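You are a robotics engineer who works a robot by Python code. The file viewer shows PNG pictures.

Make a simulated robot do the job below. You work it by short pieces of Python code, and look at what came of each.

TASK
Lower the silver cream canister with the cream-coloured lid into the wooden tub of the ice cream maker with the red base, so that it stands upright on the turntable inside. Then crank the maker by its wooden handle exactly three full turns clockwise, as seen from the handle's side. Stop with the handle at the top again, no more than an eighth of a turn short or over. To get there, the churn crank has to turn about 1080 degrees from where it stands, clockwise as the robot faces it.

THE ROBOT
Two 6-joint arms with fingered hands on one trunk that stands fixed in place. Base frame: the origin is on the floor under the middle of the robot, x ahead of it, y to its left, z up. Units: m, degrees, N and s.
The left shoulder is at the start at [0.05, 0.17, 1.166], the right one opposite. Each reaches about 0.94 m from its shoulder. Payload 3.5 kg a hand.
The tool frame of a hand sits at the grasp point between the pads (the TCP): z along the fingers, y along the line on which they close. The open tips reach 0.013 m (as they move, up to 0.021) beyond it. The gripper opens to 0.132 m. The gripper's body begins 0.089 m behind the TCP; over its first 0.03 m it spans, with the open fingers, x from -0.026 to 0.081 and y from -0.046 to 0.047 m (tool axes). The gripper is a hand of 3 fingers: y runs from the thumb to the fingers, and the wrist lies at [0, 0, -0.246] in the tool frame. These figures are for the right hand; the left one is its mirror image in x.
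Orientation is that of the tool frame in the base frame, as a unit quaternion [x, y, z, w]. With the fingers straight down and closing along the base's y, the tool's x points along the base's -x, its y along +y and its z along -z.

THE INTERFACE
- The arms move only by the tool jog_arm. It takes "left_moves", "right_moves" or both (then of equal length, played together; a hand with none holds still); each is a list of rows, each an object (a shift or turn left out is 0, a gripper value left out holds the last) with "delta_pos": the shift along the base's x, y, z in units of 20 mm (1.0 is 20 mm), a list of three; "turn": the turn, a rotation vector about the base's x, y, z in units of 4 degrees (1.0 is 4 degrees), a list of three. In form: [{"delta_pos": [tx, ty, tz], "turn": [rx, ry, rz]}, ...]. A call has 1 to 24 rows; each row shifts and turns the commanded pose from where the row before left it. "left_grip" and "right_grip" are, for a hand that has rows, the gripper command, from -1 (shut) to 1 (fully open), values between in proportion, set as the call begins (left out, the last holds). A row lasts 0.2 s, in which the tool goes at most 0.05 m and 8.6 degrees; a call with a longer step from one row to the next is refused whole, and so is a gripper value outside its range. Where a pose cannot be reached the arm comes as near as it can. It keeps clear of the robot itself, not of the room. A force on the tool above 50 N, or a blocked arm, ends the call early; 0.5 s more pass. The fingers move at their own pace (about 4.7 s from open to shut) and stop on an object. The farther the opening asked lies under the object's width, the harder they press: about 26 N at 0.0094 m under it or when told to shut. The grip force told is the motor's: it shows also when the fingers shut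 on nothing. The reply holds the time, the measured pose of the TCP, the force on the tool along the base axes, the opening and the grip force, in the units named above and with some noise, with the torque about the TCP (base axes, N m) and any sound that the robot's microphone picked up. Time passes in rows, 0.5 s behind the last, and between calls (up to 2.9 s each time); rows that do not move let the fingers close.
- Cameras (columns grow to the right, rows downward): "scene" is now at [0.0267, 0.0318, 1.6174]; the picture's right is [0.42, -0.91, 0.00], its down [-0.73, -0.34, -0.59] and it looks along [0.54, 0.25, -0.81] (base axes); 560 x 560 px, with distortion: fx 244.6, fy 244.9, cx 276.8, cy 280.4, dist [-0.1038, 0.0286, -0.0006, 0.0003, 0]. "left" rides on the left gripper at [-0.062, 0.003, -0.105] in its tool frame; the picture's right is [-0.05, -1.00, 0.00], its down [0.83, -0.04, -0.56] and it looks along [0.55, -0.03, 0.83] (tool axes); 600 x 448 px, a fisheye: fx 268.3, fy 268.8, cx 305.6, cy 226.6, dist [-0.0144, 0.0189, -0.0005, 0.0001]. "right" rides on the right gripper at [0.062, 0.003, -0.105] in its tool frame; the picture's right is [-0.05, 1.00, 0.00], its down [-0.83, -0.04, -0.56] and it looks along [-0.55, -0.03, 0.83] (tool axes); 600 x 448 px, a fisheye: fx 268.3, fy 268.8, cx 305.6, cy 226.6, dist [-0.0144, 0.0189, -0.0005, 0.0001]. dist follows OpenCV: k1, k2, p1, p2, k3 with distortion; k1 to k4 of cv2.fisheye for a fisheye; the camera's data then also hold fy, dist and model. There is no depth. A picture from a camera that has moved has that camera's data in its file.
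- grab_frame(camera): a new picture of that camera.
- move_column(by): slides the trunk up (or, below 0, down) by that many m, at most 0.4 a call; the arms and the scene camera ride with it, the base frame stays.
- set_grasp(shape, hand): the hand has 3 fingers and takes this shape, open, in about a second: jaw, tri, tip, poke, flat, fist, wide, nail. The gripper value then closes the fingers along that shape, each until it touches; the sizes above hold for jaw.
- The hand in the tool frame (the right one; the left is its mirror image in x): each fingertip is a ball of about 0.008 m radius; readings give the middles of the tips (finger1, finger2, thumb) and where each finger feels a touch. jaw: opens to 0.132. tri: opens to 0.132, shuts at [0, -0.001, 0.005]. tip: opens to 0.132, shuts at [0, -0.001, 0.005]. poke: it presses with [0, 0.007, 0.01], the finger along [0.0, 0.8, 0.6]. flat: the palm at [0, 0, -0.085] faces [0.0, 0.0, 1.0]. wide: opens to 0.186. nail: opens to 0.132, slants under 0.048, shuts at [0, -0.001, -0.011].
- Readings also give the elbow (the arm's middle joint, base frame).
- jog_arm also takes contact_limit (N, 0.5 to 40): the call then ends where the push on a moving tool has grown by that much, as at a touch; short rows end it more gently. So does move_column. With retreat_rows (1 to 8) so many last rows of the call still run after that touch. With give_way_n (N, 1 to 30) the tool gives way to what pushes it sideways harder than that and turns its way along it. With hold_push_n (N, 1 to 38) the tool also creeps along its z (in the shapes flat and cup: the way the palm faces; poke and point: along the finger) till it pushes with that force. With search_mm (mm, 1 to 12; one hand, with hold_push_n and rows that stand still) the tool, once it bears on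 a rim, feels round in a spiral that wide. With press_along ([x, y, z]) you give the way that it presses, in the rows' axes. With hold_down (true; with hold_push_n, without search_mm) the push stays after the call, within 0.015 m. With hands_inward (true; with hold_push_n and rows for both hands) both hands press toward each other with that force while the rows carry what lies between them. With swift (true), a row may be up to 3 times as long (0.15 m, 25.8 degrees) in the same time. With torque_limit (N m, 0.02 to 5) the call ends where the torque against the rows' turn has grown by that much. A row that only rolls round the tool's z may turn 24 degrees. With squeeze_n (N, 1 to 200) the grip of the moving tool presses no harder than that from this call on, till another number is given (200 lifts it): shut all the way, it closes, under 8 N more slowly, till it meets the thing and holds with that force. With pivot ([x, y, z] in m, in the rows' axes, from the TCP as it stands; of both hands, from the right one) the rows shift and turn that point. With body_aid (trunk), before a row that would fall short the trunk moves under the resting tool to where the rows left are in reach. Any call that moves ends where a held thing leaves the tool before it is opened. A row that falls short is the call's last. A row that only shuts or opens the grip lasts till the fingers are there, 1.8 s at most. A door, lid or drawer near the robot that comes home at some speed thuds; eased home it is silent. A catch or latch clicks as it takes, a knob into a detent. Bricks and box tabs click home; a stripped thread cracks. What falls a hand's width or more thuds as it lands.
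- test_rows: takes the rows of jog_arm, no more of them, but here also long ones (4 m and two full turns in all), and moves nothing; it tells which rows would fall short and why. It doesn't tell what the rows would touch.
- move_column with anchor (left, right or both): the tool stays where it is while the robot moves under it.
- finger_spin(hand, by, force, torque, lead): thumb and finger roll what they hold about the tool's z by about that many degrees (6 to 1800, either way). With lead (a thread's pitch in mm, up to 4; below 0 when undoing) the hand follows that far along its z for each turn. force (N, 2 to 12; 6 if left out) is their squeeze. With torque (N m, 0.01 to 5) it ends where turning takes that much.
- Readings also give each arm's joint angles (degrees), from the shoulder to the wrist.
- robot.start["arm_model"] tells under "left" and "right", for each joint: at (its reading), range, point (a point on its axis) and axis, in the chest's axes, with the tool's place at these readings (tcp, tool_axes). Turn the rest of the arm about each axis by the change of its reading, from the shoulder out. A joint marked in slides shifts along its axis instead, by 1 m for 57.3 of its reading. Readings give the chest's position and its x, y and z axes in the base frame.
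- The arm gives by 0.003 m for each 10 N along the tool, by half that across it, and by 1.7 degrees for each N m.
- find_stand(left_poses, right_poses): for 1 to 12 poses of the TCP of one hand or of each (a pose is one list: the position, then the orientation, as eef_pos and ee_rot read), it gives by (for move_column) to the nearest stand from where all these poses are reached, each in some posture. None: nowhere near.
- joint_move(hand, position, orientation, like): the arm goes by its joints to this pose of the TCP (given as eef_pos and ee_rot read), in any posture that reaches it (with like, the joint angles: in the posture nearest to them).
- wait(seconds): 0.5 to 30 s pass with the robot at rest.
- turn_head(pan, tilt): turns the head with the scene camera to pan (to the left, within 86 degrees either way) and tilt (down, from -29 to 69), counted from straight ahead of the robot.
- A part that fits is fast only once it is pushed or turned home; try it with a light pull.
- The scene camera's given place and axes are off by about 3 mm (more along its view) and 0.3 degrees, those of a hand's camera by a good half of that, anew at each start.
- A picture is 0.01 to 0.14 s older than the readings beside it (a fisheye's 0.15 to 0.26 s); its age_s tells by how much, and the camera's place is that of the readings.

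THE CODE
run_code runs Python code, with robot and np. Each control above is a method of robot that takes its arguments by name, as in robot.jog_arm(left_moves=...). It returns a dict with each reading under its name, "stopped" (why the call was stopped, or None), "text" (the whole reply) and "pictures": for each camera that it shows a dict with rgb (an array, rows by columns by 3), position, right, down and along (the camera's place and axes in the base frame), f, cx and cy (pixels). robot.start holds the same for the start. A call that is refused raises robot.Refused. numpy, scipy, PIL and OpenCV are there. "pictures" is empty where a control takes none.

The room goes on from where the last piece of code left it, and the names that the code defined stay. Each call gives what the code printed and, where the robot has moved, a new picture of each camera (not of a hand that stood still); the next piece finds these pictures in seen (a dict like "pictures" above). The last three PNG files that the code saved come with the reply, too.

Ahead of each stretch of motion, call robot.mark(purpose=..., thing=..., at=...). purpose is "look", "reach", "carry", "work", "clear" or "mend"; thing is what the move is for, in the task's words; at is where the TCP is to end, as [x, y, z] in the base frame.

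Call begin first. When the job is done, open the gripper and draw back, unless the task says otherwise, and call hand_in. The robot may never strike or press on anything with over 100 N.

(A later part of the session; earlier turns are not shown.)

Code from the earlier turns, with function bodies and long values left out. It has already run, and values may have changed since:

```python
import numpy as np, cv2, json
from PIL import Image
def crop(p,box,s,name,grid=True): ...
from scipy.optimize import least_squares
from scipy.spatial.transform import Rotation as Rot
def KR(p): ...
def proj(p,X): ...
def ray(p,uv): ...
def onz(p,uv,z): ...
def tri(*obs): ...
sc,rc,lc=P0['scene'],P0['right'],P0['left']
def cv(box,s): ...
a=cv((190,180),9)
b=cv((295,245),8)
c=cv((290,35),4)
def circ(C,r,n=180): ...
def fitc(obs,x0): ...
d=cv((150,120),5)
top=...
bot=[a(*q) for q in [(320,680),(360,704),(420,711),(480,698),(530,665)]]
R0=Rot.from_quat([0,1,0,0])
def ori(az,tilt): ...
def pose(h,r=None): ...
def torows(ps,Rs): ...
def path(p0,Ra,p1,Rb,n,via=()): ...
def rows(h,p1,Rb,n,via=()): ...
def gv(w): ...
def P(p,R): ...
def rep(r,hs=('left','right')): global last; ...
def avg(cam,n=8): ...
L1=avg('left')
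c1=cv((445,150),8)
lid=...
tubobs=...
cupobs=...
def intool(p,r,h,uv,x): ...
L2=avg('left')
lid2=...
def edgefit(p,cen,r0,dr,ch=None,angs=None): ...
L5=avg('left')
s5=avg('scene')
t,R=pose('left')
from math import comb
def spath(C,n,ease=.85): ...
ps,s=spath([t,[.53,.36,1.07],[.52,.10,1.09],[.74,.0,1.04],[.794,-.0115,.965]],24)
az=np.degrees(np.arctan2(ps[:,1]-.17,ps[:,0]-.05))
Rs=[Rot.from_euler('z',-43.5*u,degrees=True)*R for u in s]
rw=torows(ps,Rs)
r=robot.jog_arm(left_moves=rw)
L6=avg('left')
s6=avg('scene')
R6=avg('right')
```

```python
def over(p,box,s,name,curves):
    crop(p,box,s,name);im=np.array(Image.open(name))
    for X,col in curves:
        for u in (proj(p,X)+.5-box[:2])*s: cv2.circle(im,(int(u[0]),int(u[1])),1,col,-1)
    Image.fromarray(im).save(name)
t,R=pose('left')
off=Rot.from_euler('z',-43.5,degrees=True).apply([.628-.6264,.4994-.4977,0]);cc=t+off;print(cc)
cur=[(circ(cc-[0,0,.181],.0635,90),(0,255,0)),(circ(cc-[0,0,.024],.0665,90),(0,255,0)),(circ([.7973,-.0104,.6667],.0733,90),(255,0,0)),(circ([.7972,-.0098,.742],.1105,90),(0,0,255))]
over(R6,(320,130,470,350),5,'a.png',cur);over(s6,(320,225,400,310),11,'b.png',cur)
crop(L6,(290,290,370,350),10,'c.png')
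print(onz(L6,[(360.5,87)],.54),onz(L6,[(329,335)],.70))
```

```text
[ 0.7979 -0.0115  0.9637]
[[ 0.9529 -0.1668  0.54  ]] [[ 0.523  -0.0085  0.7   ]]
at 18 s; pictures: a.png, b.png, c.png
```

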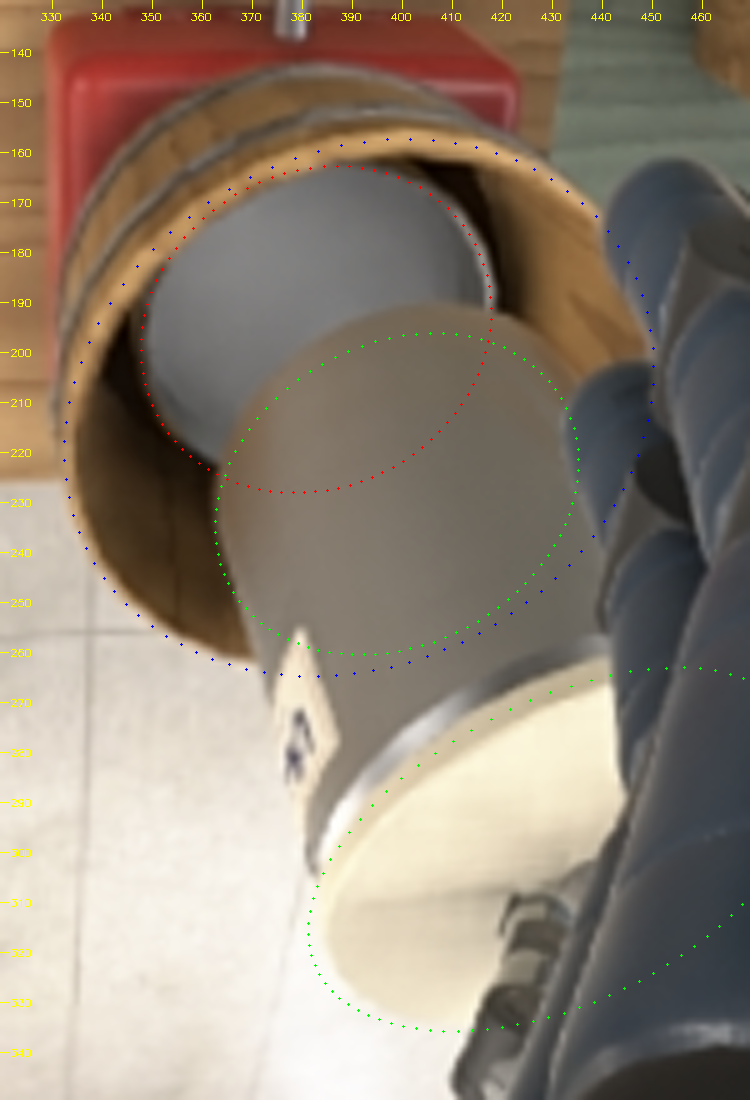

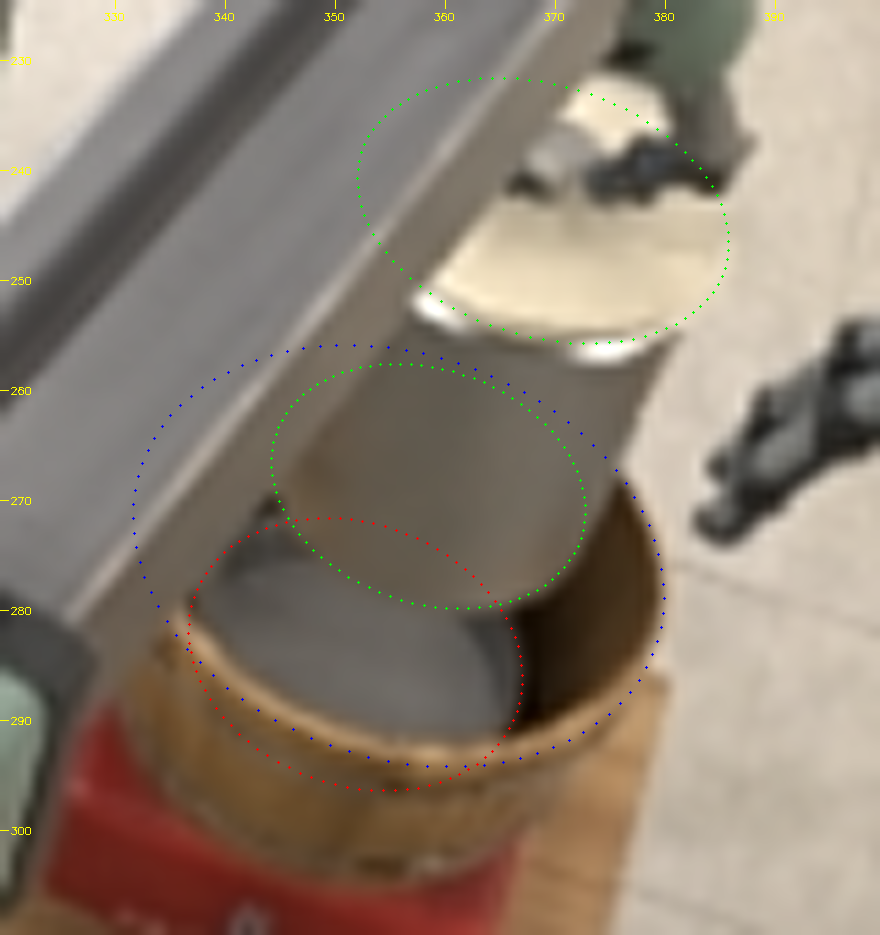

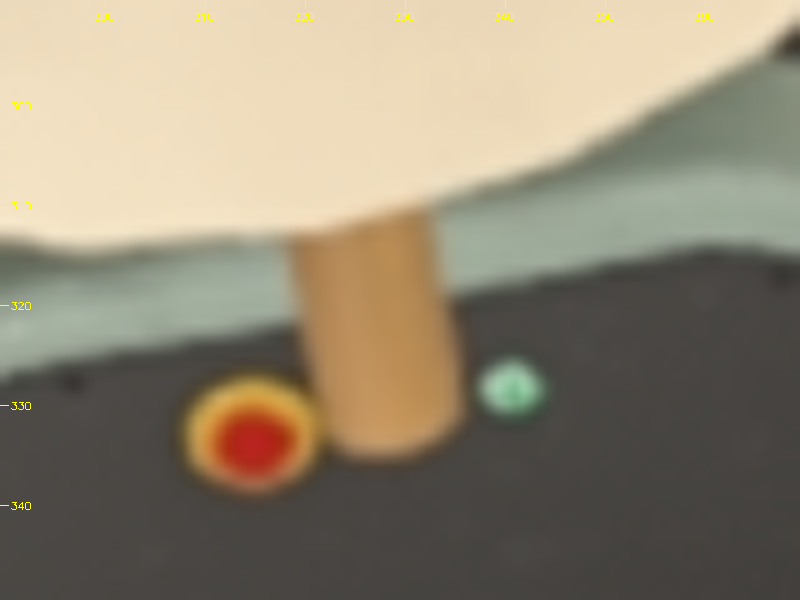

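```python
a6=cv((320,130),5);b6=cv((320,225),11)
botR=[a6(*q) for q in [(222,460),(255,395),(320,335),(380,310),(440,302),(500,317),(545,355)]]
botS=[b6(*q) for q in [(300,540),(350,580),(420,603),(480,609),(540,598),(575,560)]]
lidR=[a6(*q) for q in [(325,920),(345,975),(400,1012),(460,1021),(350,830),(420,762),(520,707),(600,680)]]
lidS=[b6(*q) for q in [(600,72),(660,90),(727,220),(700,300),(620,338),(520,333),(450,300)]]
def adj(p,e):
    q=dict(p);M=np.array([p['right'],p['down'],p['along']]);q['position']=p['position']+e[:3]@M
    M2=Rot.from_rotvec(e[3:]).as_matrix()@M;q['right'],q['down'],q['along']=M2;return q
def cres(p,pts,x,y,z,r):
    q=onz(p,pts,z);v=q[:,:2]-[x,y];n=np.linalg.norm(v,axis=1);
    C=proj(p,circ([x,y,z],r,720));pts=np.array(pts)
    i=np.argmin(np.linalg.norm(pts[:,None]-C[None],axis=2),1);tg_=C[(i+1)%720]-C[i-1];tg_/=np.linalg.norm(tg_,axis=1)[:,None]
    dv=pts-C[i];return dv[:,0]*tg_[:,1]-dv[:,1]*tg_[:,0]
cam={id(sc):0,id(s6):0,id(rc):1,id(R6):1,id(lc):2,id(L1):2,id(L2):2,id(L6):2}
pobs=[[(sc,b(98,540)),(rc,c(581,296))],[(sc,b(585,728)),(rc,c(44,288))],[(sc,b(686,336)),(rc,c(71,766)),(L6,np.array([360.5,87]))],[(sc,d(620,950)),(lc,np.array([539.5,127]))],[(rc,c(353,411)),(L1,c1(222,700))],[(sc,b(334,677)),(rc,c(420,62)),(L6,np.array([329,331.5]))]]
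X0=np.r_[np.zeros(18),.797,-.01,.742,.11,.667,.073,.637,.071,cc[0],cc[1],cc[2]-.189,.0635,cc[0],cc[1],.628,.4994,1.007,.066,np.concatenate([tri(*o)[0] for o in pobs])]
def F(x):
    A=lambda p:adj(p,x[6*cam[id(p)]:6*cam[id(p)]+6])
    tx,ty,tz,tr,cz,cr,fz,fr,bx,by,bz,br,lx,ly,l0x,l0y,l0z,lr=x[18:36]
    o=[x[:6]/np.r_[.003,.003,.005,[.005]*3],x[6:12]/np.r_[.002,.002,.003,[.004]*3],x[12:18]/np.r_[.002,.002,.003,[.004]*3]]
    for p,pts in tubobs:o.append(cres(A(p),pts,tx,ty,tz,tr))
    for p,pts in cupobs:o.append(cres(A(p),pts,tx,ty,cz,cr))
    for p,pts in [(rc,[c(*q) for q in [(360,735),(290,724),(420,708),(465,660),(483,600),(470,550)]]),(L1,[c1(*q) for q in [(530,310),(565,390),(577,480),(555,570),(500,650),(445,682)]])]:o.append(cres(A(p),pts,tx,ty,fz,fr))
    for p,pts in [(R6,botR),(s6,botS)]:o.append(cres(A(p),pts,bx,by,bz,br))
    for p,pts in [(R6,lidR),(s6,lidS)]:o.append(cres(A(p),pts,lx,ly,l0z-1.0294+cc[2]-.001,lr))
    for p,pts in [(L1,lid),(L2,lid2),(sc,top)]:o.append(cres(A(p),pts,l0x,l0y,l0z,lr)/1.5)
    o.append(cres(A(sc),bot,l0x,l0y,bz+1.0294-cc[2]+.001,br))
    o.append(np.array([lx-cc[0],ly-cc[1]])/.0015);o.append(np.array([bx-lx,by-ly])/.005)
    for i,ob in enumerate(pobs):
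        for p,uv in ob:o.append(proj(A(p),x[36+3*i:39+3*i])[0]-uv)
    return np.concatenate(o)
sol=least_squares(F,X0,x_scale=.003,diff_step=None);sd=np.sqrt(np.diag(np.linalg.inv(sol.jac.T@sol.jac)))
print(np.sqrt((sol.fun**2).mean()));print(sol.x[:18].reshape(3,6))
for n,v,e_ in zip('tx ty tz tr cz cr fz fr bx by bz br lx ly l0x l0y l0z lr'.split(),sol.x[18:36],sd[18:36]):print(n,round(v,4),round(e_,4))
print(sol.x[36:].reshape(-1,3));BIAS=sol.x[:18].reshape(3,6)
```

```text
0.5282487297714141
[[-0.0005  0.0004  0.002   0.0031  0.0008 -0.0018]
 [-0.0013  0.0004  0.001   0.0026 -0.0001 -0.0037]
 [ 0.      0.0007 -0.0002 -0.0014  0.0063  0.0047]]
tx 0.8016 0.0023
ty -0.0098 0.0016
tz 0.7354 0.0033
tr 0.1118 0.0008
cz 0.6588 0.0042
cr 0.0743 0.0012
fz 0.6288 0.0052
fr 0.0701 0.002
bx 0.7931 0.0026
by -0.0123 0.0018
bz 0.7769 0.004
br 0.0632 0.0018
lx 0.7986 0.0013
ly -0.0101 0.0012
l0x 0.6272 0.0016
l0y 0.5007 0.0018
l0z 1.0051 0.002
lr 0.0663 0.0004
[[ 0.6386  0.1498  0.5197]
 [ 0.6396 -0.1692  0.5174]
 [ 0.961  -0.17    0.5137]
 [ 0.4229  0.2302  0.8314]
 [ 0.6994 -0.0091  0.583 ]
 [ 0.5197 -0.0088  0.6835]]
at 18 s; pictures: none, as the robot has not moved
```

```python
robot.mark(purpose='carry',thing='silver cream canister',at=[.801,-.010,.82])
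t,R=pose('left')
r=robot.jog_arm(left_moves=rows('left',t+[.0055,.0015,-.094],None,8,via=[t+[.0055,.0015,-.04]]));rep(r,['left'])
s7=avg('scene');R7=avg('right')
t,R=pose('left');cc=t+off
cur=[(circ([.8016,-.0098,cc[2]-.187],.0635,60),(0,255,0)),(circ([.8016,-.0098,.6588],.0743,60),(255,0,0))]
over(adj(R7,BIAS[1]),(330,140,450,300),6,'a.png',cur);over(adj(s7,BIAS[0]),(320,225,400,310),11,'b.png',cur)
```

```text
t 19.9 stopped None []
left [0.7999, -0.0105, 0.8715] [0.115, 0.978, -0.021, 0.171] F [0.4, -0.2, -15.1] T [-0.01, -0.05, -0.03] w 0.0173 g 25.8 q [-13.5, 84.9, 0.0, 15.4, 0.2, -65.0, 90.0]
at 20 s; pictures: scene, left, a.png, b.png
```

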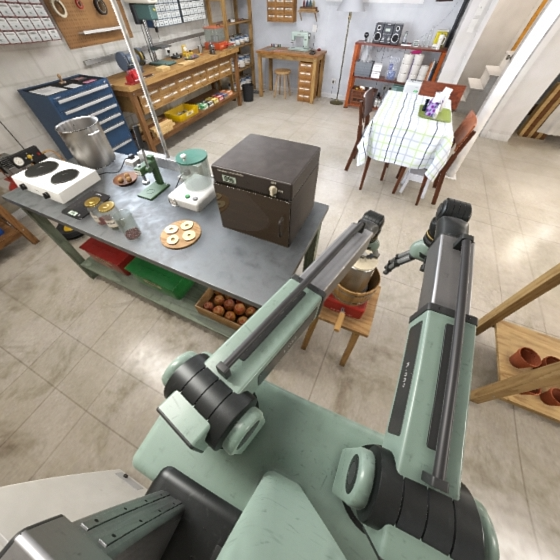

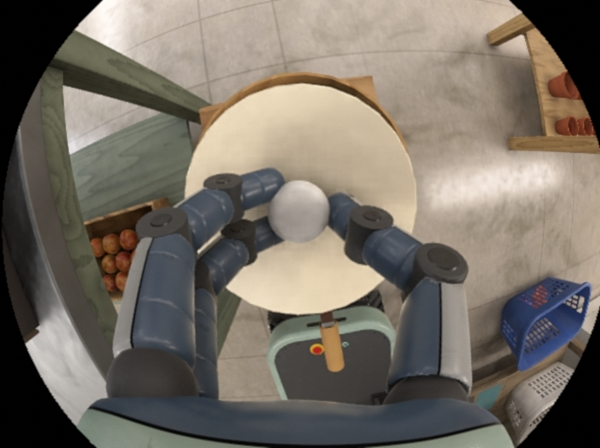

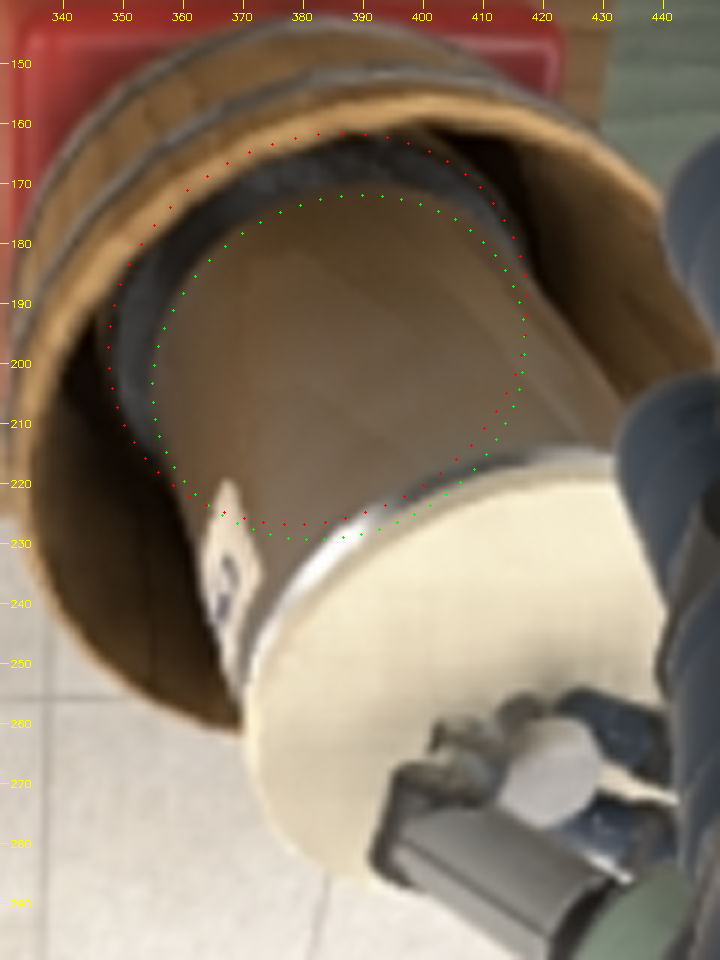

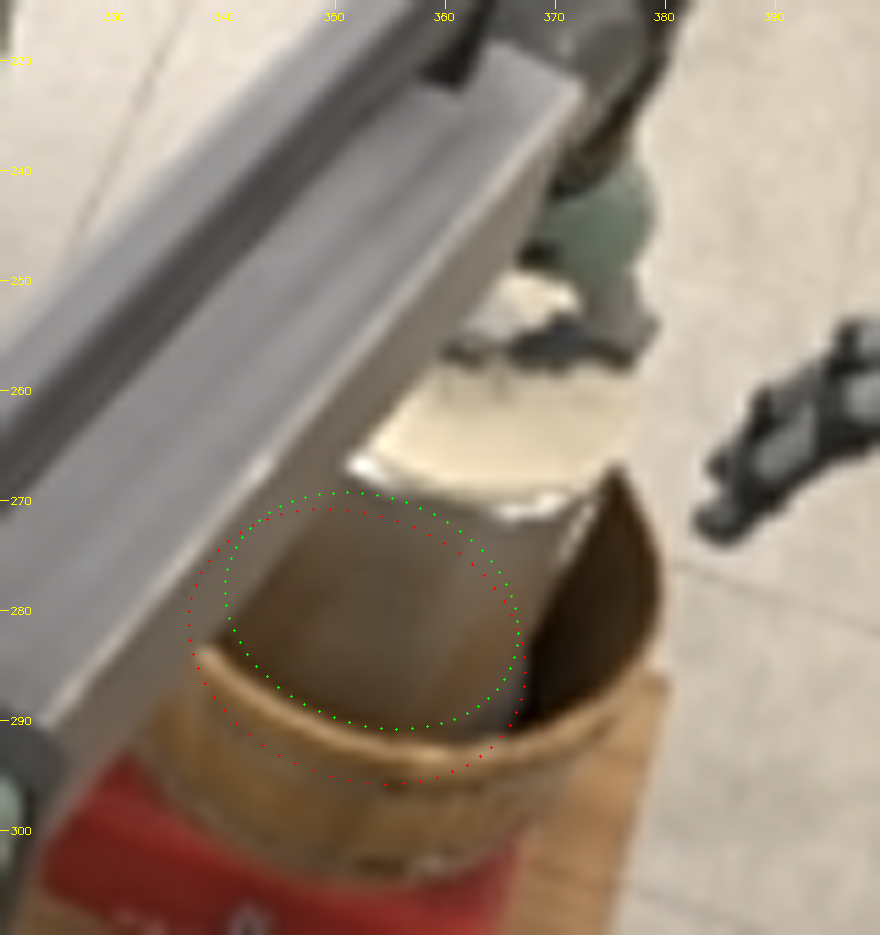

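```python
robot.mark(purpose='carry',thing='silver cream canister',at=[.801,-.0105,.816])
r=robot.jog_arm(left_moves=[dict(delta_pos=[.015,0,-.25])]*4+[dict(delta_pos=[0,0,-.25])]*10,contact_limit=9);rep(r,['left']);print(r['left_fingertips'],r.get('left_touch'))
s8=avg('scene');R8=avg('right')
t,R=pose('left');cc=t+off
cur=[(circ([.8016,-.0098,cc[2]-.187],.0635,60),(0,255,0)),(circ([.8016,-.0098,.6588],.0743,60),(255,0,0))]
R8b=dict(R8);R8b['rgb']=(255*(R8['rgbf']/255)**.6).astype(np.uint8)
over(adj(R8b,BIAS[1]),(330,140,450,300),6,'a.png',cur);over(adj(s8,BIAS[0]),(320,225,400,310),11,'b.png',cur)
```

```text
t 22.9 stopped stopped in row 13 (left hand): the force on the tool changed by as much as was asked; the commanded pose now lies on the row's line, as far along as the tool got []
left [0.7986, -0.0113, 0.8241] [0.116, 0.978, -0.021, 0.17] F [-1.0, -0.6, -9.8] T [0.08, -0.01, 0.02] w 0.0173 g 26.0 q [-13.6, 81.1, 0.0, 15.8, 0.0, -61.2, 90.1]
[[-0.0116, 0.0159, 0.0037], [0.0119, 0.0104, 0.0044], [0.0006, -0.0176, 0.0027]] [[-0.0077, 0.0119, 0.0042], [0.0074, 0.0107, 0.0035], [-0.0013, -0.0125, 0.0015]]
at 23 s; pictures: scene, left, a.png, b.png
```

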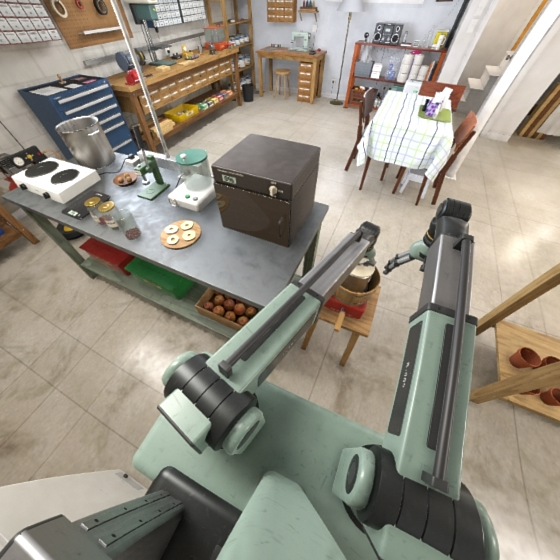

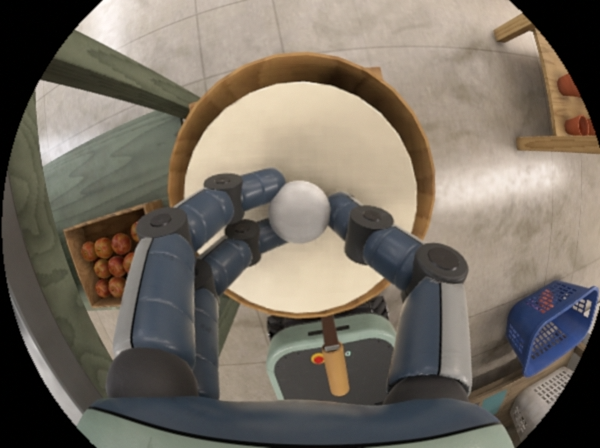

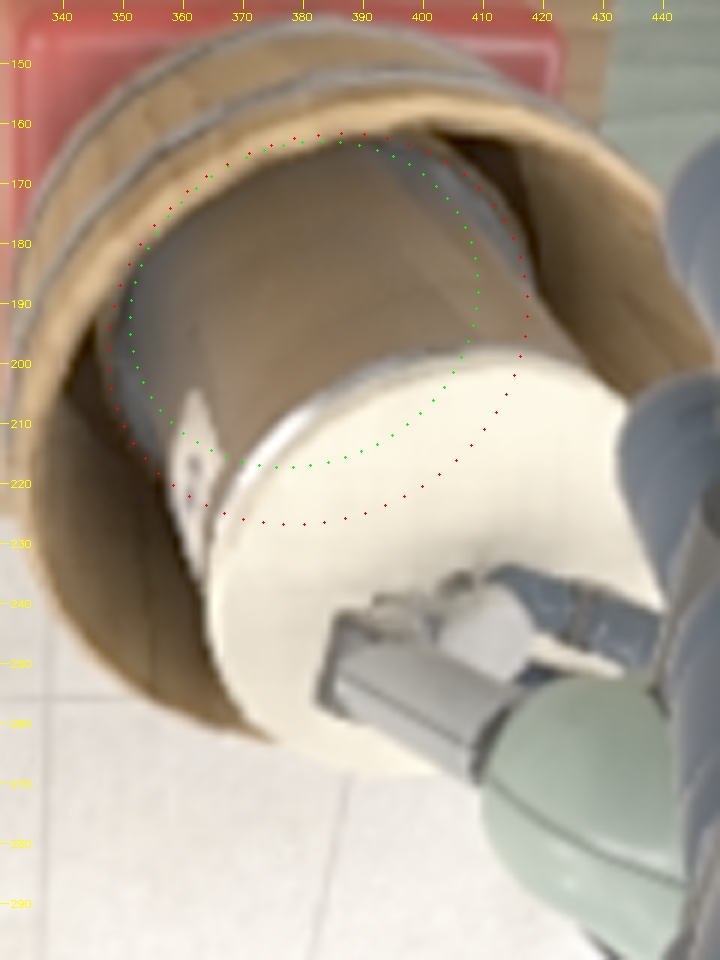

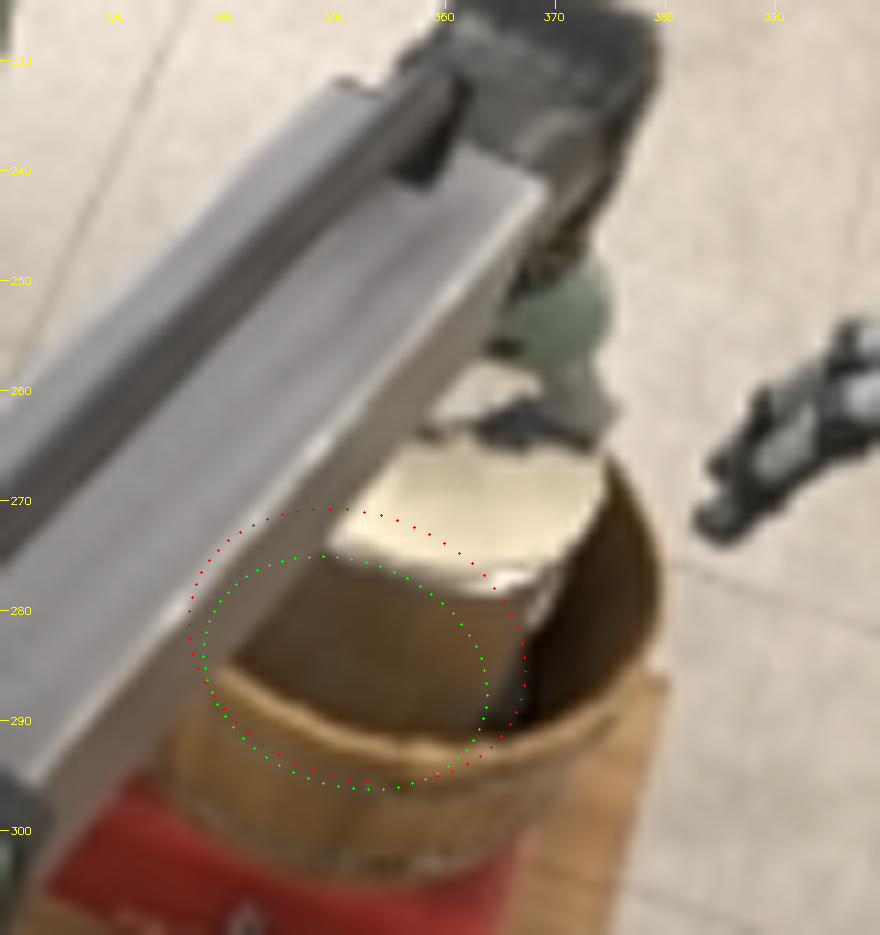

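```python
L8=avg('left');crop(L8,(295,300,375,405),9,'a.png')
for dz in [.1,.15,.2,.25]:
  for tl in [0,10]:
    pts=[np.array([.55,-.06-.108*np.sin(q),.583+dz+.108*np.cos(q)]) for q in np.arange(2,7)*np.pi/4]
    pts=[p+[0,.05,0] for p in pts[:4]]
    rr=rows('right',pts[0],ori(0,tl),2)+torows(pts,[R0]*len(pts))
    print(dz,tl,robot.test_rows(right_moves=rr)['text'].split('\n')[0])
```

```text
0.1 0 every row is in reach
0.1 10 every row is in reach
0.15 0 every row is in reach
0.15 10 every row is in reach
0.2 0 every row is in reach
0.2 10 every row is in reach
0.25 0 right hand would fall short: row 5 (row 5: the arm would meet the other arm; short by 0.028 m and 0.0 degrees; the last pose is in reach with the trunk moved by 0.05 m; with body_aid the robot looks for a place from which the rows are in reach)
0.25 10 right hand would fall short: row 5 (row 5: the arm would meet the other arm; short by 0.006 m and 0.0 degrees; the last pose is in reach with the trunk moved by 0.05 m; with body_aid the robot looks for a place from which the rows are in reach)
at 23 s; pictures: scene, a.png
```

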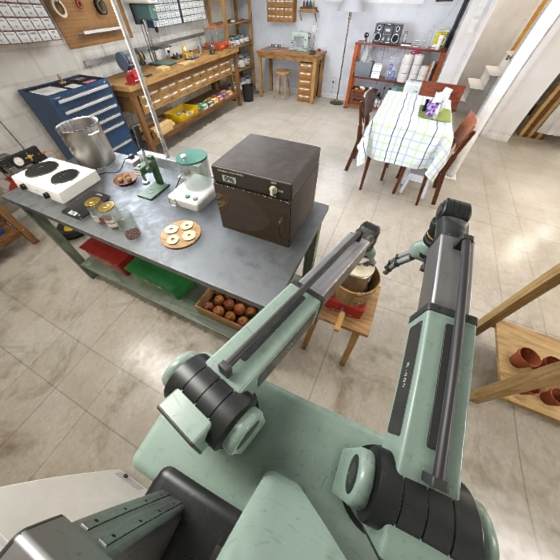

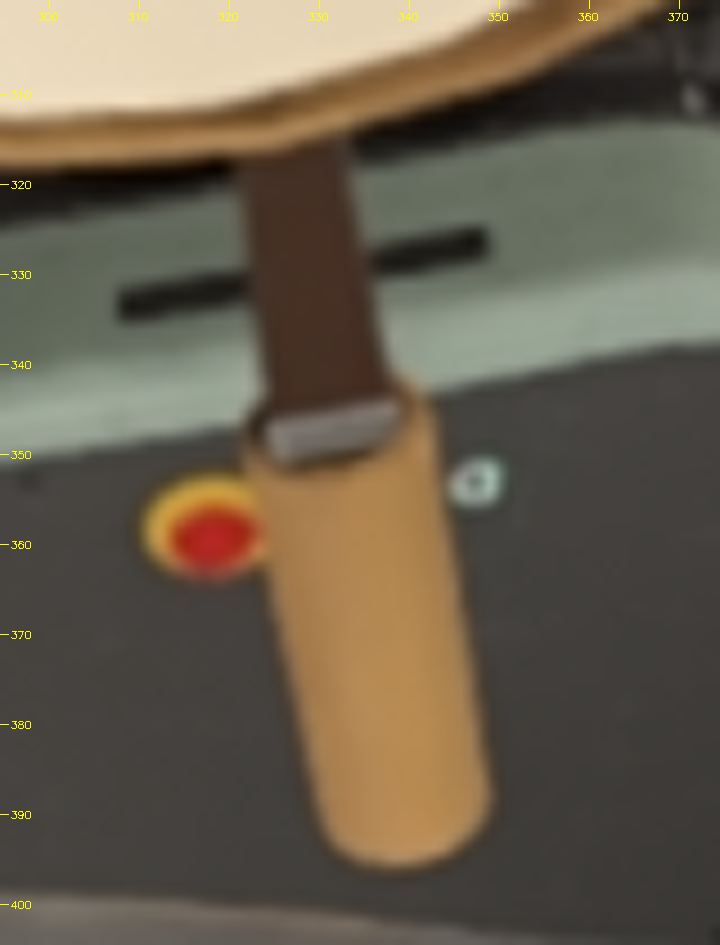

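```python
robot.mark(purpose='clear',thing='silver cream canister',at=[.67,.17,1.10])
r=robot.jog_arm(left_moves=[dict(delta_pos=[0,0,-.08])]+[{}]*5,left_grip=gv(.055));rep(r,['left']);print(r['left_fingertips'],r.get('left_touch'))
t,R=pose('left')
ps,s=spath([t,t+[-.015,.004,.10],[.73,.07,1.05],[.67,.17,1.10]],12,.7)
Rs=[Rot.from_euler('z',13.5*u,degrees=True)*R for u in s]
rwL=torows(ps,Rs);print(robot.test_rows(left_moves=rwL)['text'],np.linalg.norm(np.diff(ps,axis=0),axis=1).max())
```

```text
t 24.6 stopped None []
left [0.8014, -0.0088, 0.8241] [0.116, 0.978, -0.019, 0.171] F [0.4, 1.8, 3.8] T [0.15, -0.02, -0.02] w 0.0562 g 0.0 q [-13.5, 81.0, 0.0, 15.8, -0.2, -61.1, 90.0]
[[-0.0117, 0.0345, 0.0046], [0.0126, 0.037, 0.0053], [-0.0003, -0.0372, 0.0043]] [None, [0.0163, 0.0368, 0.014], None]
every row is in reach
left fingertips at the last pose, as now bent (base frame): [[0.682, 0.204, 1.096], [0.66, 0.206, 1.088], [0.671, 0.132, 1.093]] 0.0411295517232163
at 25 s; pictures: scene, left
```

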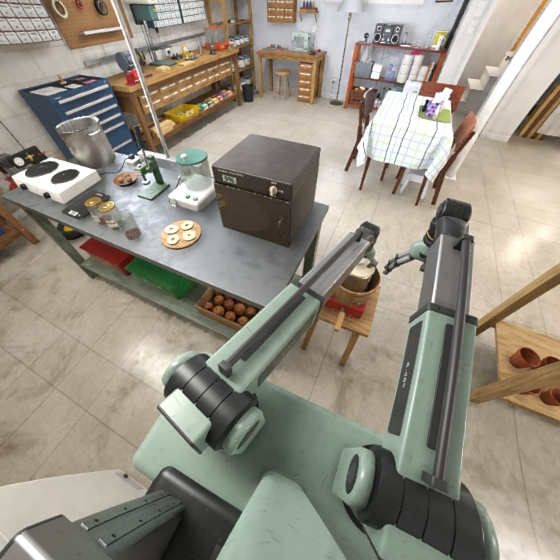

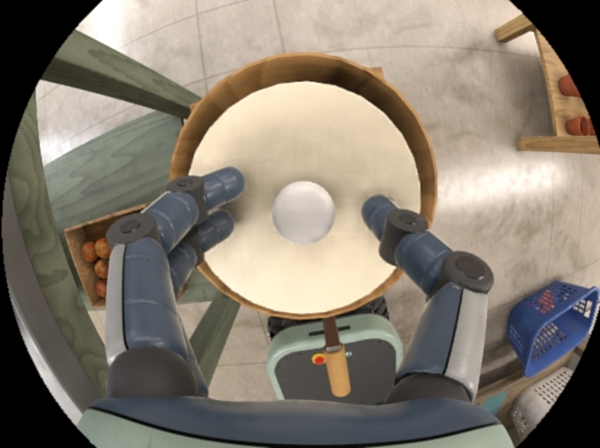

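```python
rwR=rows('right',[.565,-.115,.965],R0,12)
print(robot.test_rows(left_moves=rwL,right_moves=rwR)['text'])
robot.mark(purpose='clear',thing='silver cream canister',at=[.67,.17,1.10])
r=robot.jog_arm(left_moves=rwL,right_moves=rwR,right_grip=gv(.056));rep(r)
if r['stopped'] is None:
    R9=avg('right',4);L9=avg('left',4)
    robot.mark(purpose='reach',thing='wooden handle of the churn crank',at=[.555,-.009,.69])
    r=robot.move_column(by=-.15);rep(r)
    R10=avg('right');L10=avg('left');s10=avg('scene')
    for n,p in [('a.png',R10),('b.png',L10)]: Image.fromarray(cv2.resize(p['rgb'],None,fx=2,fy=2,interpolation=cv2.INTER_CUBIC)).save(n)
```

```text
every row is in reach
left fingertips at the last pose, as now bent (base frame): [[0.682, 0.204, 1.096], [0.66, 0.206, 1.088], [0.671, 0.132, 1.093]]
right fingertips at the last pose, as now bent (base frame): [[0.553, -0.041, 0.96], [0.577, -0.041, 0.96], [0.565, -0.19, 0.962]]
t 28.3 stopped None []
left [0.6716, 0.1684, 1.0963] [0.003, 0.985, -0.001, 0.175] F [-0.6, 0.4, -0.4] T [0.03, 0.0, -0.01] w 0.0556 g 0.1 q [-0.2, 106.9, 0.0, 8.0, 0.0, -86.8, 89.9]
right [0.5654, -0.1147, 0.9639] [0.0, 1.0, 0.0, 0.0] F [0.5, 0.1, -0.1] T [0.02, 0.0, 0.02] w 0.0551 g 0.0 q [-6.0, 95.1, 0.0, 5.7, 0.0, -95.1, -84.0]
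t 30.9 stopped None []
left [0.6722, 0.1685, 0.947] [0.003, 0.985, -0.001, 0.175] F [0.5, 0.1, -0.1] T [0.01, 0.02, 0.02] w 0.0556 g 0.0 q [-0.2, 106.9, 0.0, 8.0, 0.0, -86.8, 89.9]
right [0.5651, -0.116, 0.818] [0.0, 1.0, 0.0, 0.0] F [0.5, 0.5, -0.6] T [-0.02, 0.01, -0.01] w 0.0551 g 0.0 q [-6.0, 95.3, 0.0, 5.7, 0.0, -95.3, -84.0]
at 31 s; pictures: scene, right, left, a.png, b.png
```

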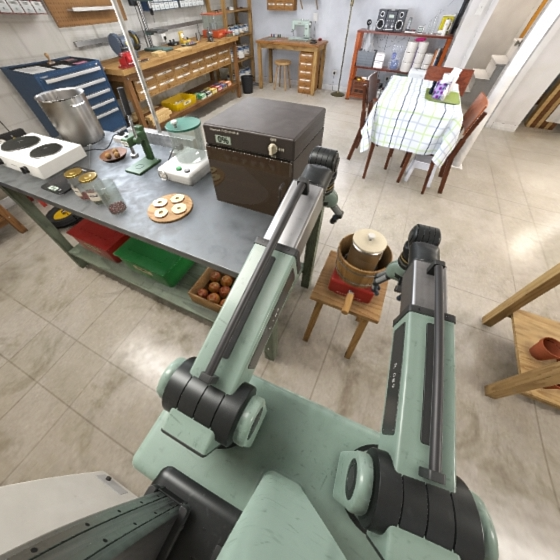

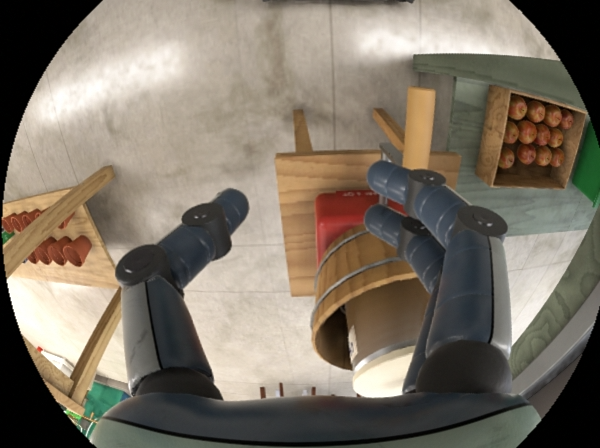

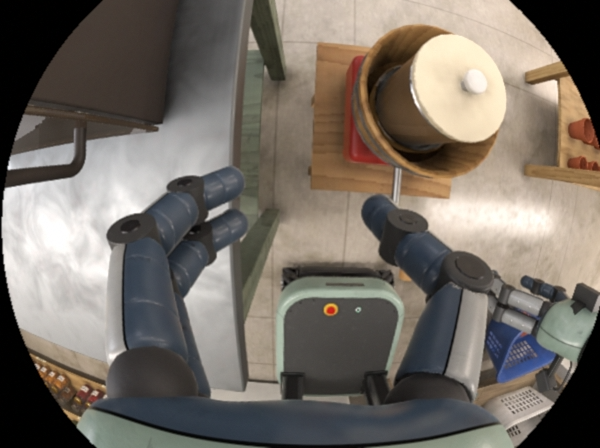

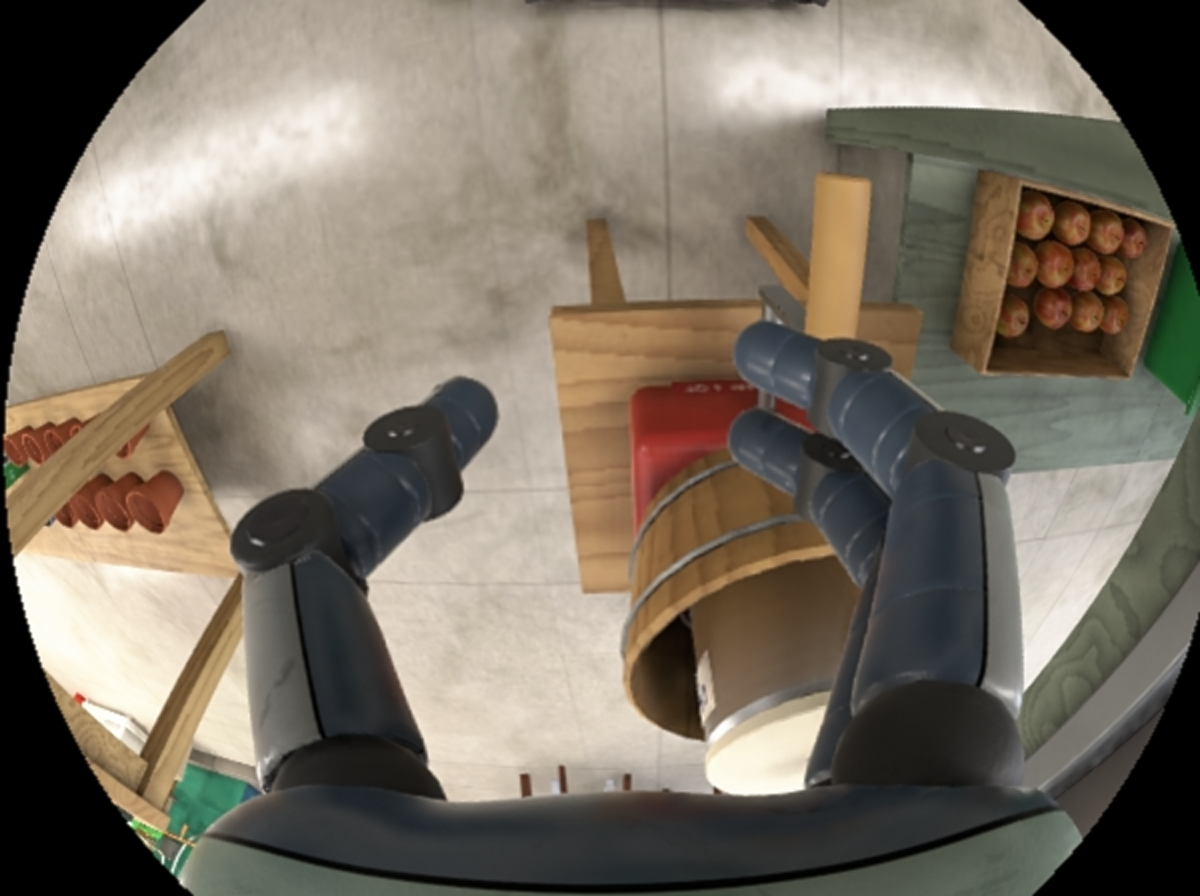

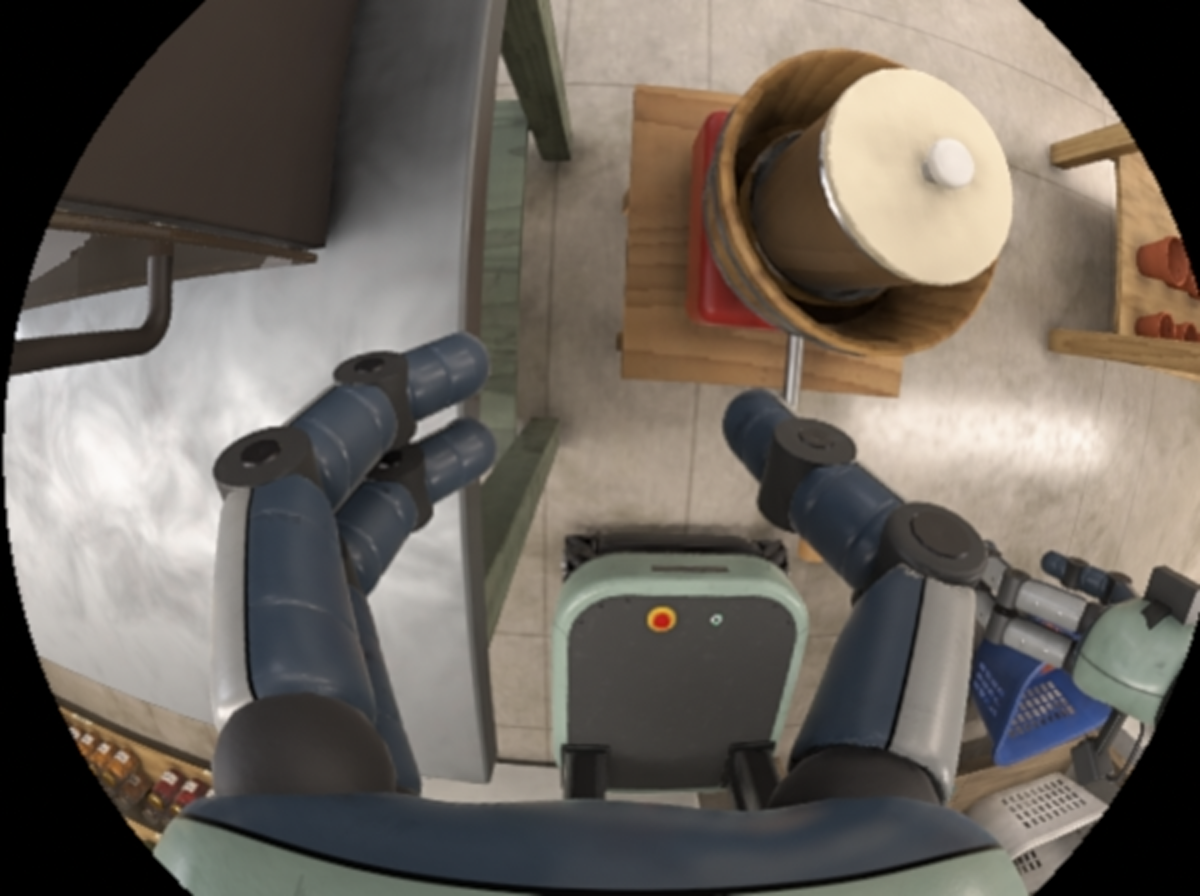

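```python
crop(R10,(360,75,460,215),7,'a.png')
crop(R9,(345,50,445,190),7,'b.png')
crop(L10,(370,155,430,295),7,'c1.png');crop(L9,(340,155,420,295),7,'c2.png')
Image.fromarray(np.hstack([np.array(Image.open('c1.png')),np.array(Image.open('c2.png'))])).save('c.png')
import os;os.remove('c1.png');os.remove('c2.png')
print(R9['position'],R10['position'],L9['position'],L10['position'])
```

```text
[ 0.5039 -0.112   1.0704] [ 0.5039 -0.1124  0.9222] [0.6922 0.1736 1.2159] [0.6917 0.1713 1.0669]
at 31 s; pictures: a.png, b.png, c.png
```

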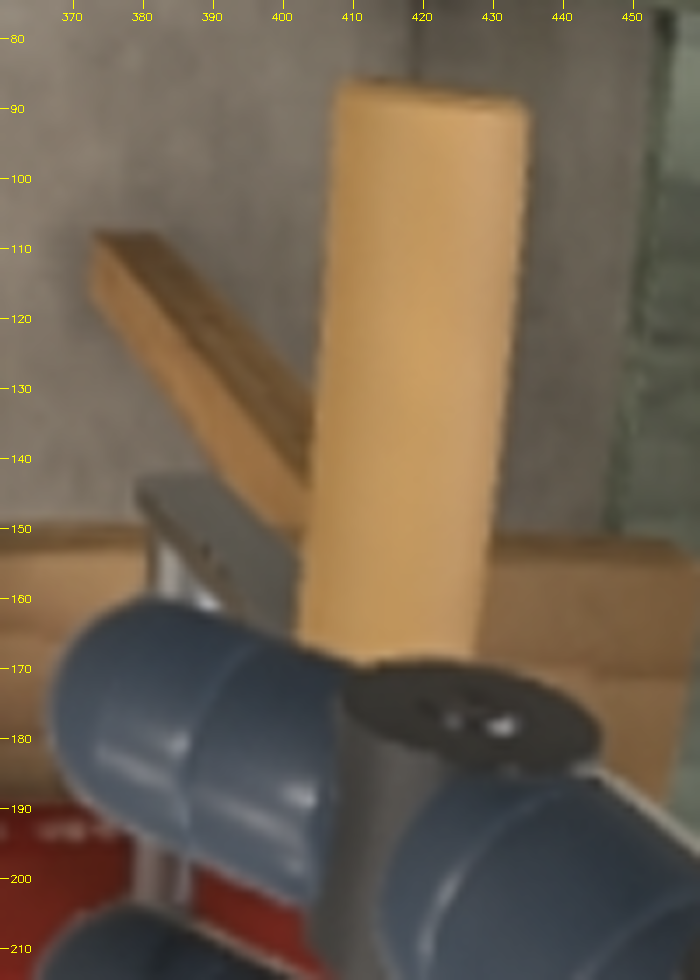

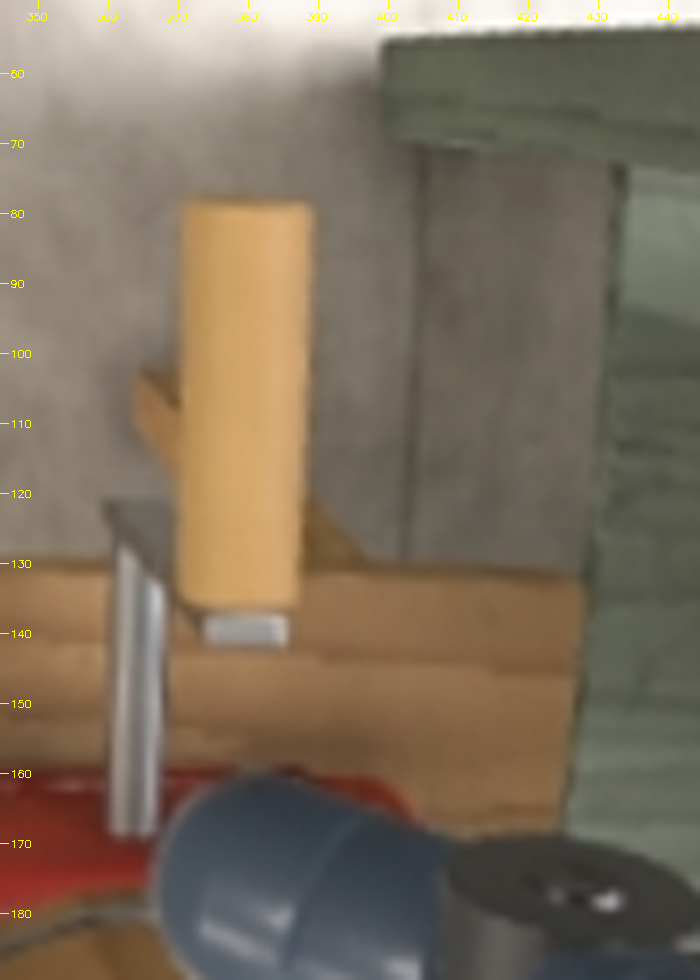

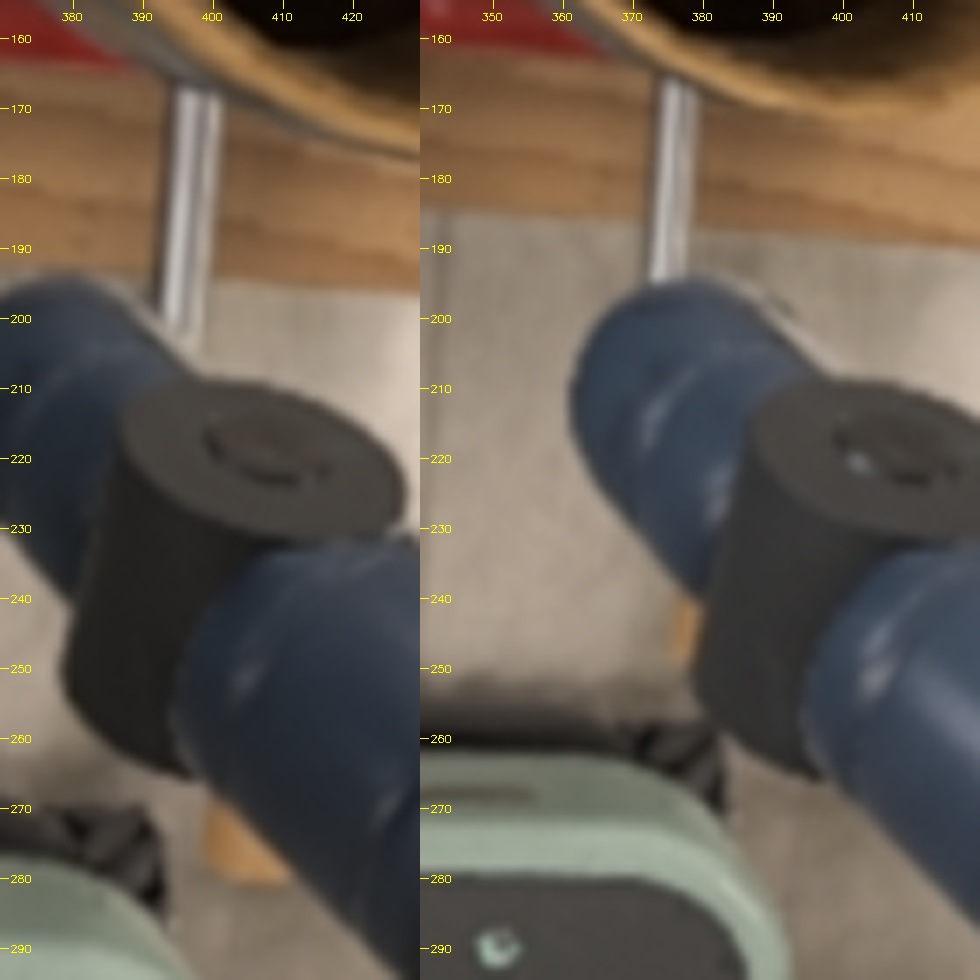

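```python
e10=cv((360,75),7);e9=cv((345,50),7);f10=cv((370,155),7);f9=lambda x,y:cv((340,155),7)(x-420,y);g8=cv((295,300),9);g6=cv((290,290),10);h2=cv((0,0),2)
for p in (R9,R10):cam[id(p)]=1
for p in (L8,L9,L10):cam[id(p)]=2
hobs=[(R10,[e10(*q) for q in [(333,120),(529,130),(316,400),(508,400),(298,620),(476,630)]]),(R9,[e9(*q) for q in [(184,215),(316,215),(181,400),(311,400),(177,590),(300,590)]]),(rc,[c(*q) for q in [(388,70),(453,70),(385,250),(449,250)]]),(L8,[g8(*q) for q in [(246,470),(437,430),(316,800),(491,780)]]),(L6,[g6(*q) for q in [(291,260),(437,230),(315,400),(463,385)]]),(L10,[f10(207,830)])]
sobs=[(R10,[e10(*q) for q in [(150,570),(134,880),(194,885)]]),(R9,[e9(*q) for q in [(112,600),(170,610),(107,820),(161,820)]]),(rc,[c(*q) for q in [(342,275),(369,275),(339,400),(366,400)]]),(L10,[f10(*q) for q in [(166,110),(222,110),(152,290),(208,290)]]),(L9,[f9(*q) for q in [(652,100),(698,100),(643,265),(689,265)]]),(L1,[c1(*q) for q in [(198,705),(228,722),(145,785),(172,808)]])]
def lres(p,pts,y,z,psi,r):
    ax=np.array([np.cos(psi),np.sin(psi),0]);n=np.cross(ray(p,pts),ax);n/=np.linalg.norm(n,axis=1)[:,None]
    w=np.array([.6,y,z])-p['position'];return (np.abs(n@w)-r)/np.linalg.norm(w)*p['f']
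pobs[0]+=[(R10,h2(922,311)),(L10,h2(623,350))];pobs[1]+=[(R10,h2(551,314)),(L10,h2(899,397))];pobs[2]+=[(R10,h2(583,592))]
pobs[0]=pobs[0][:-1]+[(L10,h2(623,378))]
def F2(x):
    A=lambda p:adj(p,x[6*cam[id(p)]:6*cam[id(p)]+6])
    hy,hz,hr,sy,sz,sr,psi=x[-7:]
    o=[F(x[:-7])]
    for p,pts in hobs:o.append(lres(A(p),pts,hy,hz,psi,hr))
    for p,pts in sobs:o.append(lres(A(p),pts,sy,sz,psi,sr))
    return np.concatenate(o)
sol2=least_squares(F2,np.r_[sol.x,-.009,.687,.0125,-.009,.583,.007,0],x_scale=.003,loss='soft_l1');sd=np.sqrt(np.diag(np.linalg.inv(sol2.jac.T@sol2.jac)))
print(np.sqrt((sol2.fun**2).mean()),sol2.x[:18].reshape(3,6),sol2.x[18:22],sol2.x[36:-7].reshape(-1,3));print(sol2.x[-7:],sd[-7:]);print(sol2.fun[-48:].round(1))
BIAS=sol2.x[:18].reshape(3,6)
hz=sol2.x[-6];print(onz(adj(R9,BIAS[1]),[e9(250,203),e9(178,590),e9(299,590)],hz))
```

```text
6.1026159331450875 [[-0.0003 -0.0001  0.0029  0.0044  0.0033 -0.0053]
 [ 0.0009  0.0001  0.0039 -0.0011  0.0018 -0.0048]
 [ 0.0024  0.0019 -0.0013 -0.0056  0.0128  0.0033]] [ 0.8009 -0.0088  0.7332  0.1113] [[ 0.6404  0.1529  0.5131]
 [ 0.6401 -0.1681  0.5125]
 [ 0.9626 -0.1706  0.5102]
 [ 0.422   0.2315  0.8327]
 [ 0.6989 -0.0077  0.5801]
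 [ 0.5196 -0.0075  0.6818]]
[-0.0078  0.679   0.0133 -0.0069  0.576   0.0074 -0.0058] [0.002  0.0045 0.0003 0.002  0.0046 0.0005 0.009 ]
[-0.  -0.4  0.1 -0.1 -0.  -0.6 -0.2  0.4 -0.1  0.4 -0.1  0.1 -0.1  0.
  0.2  0.1  0.1  0.3  0.1  0.6  0.3 -0.4  0.6 -0.4 -0.7  0.6 -0.6 -0.7
  0.4  0.2  0.2  0.1 -0.  -0.4 -0.2  0.   0.2  0.2  0.   0.4  2.3 -1.7
  1.8 -1.2 -1.2  0.5 -1.   0.4]
[[ 0.5202 -0.0068  0.679 ]
 [ 0.6042 -0.021   0.679 ]
 [ 0.604   0.006   0.679 ]]
at 31 s; pictures: none, as the robot has not moved
```

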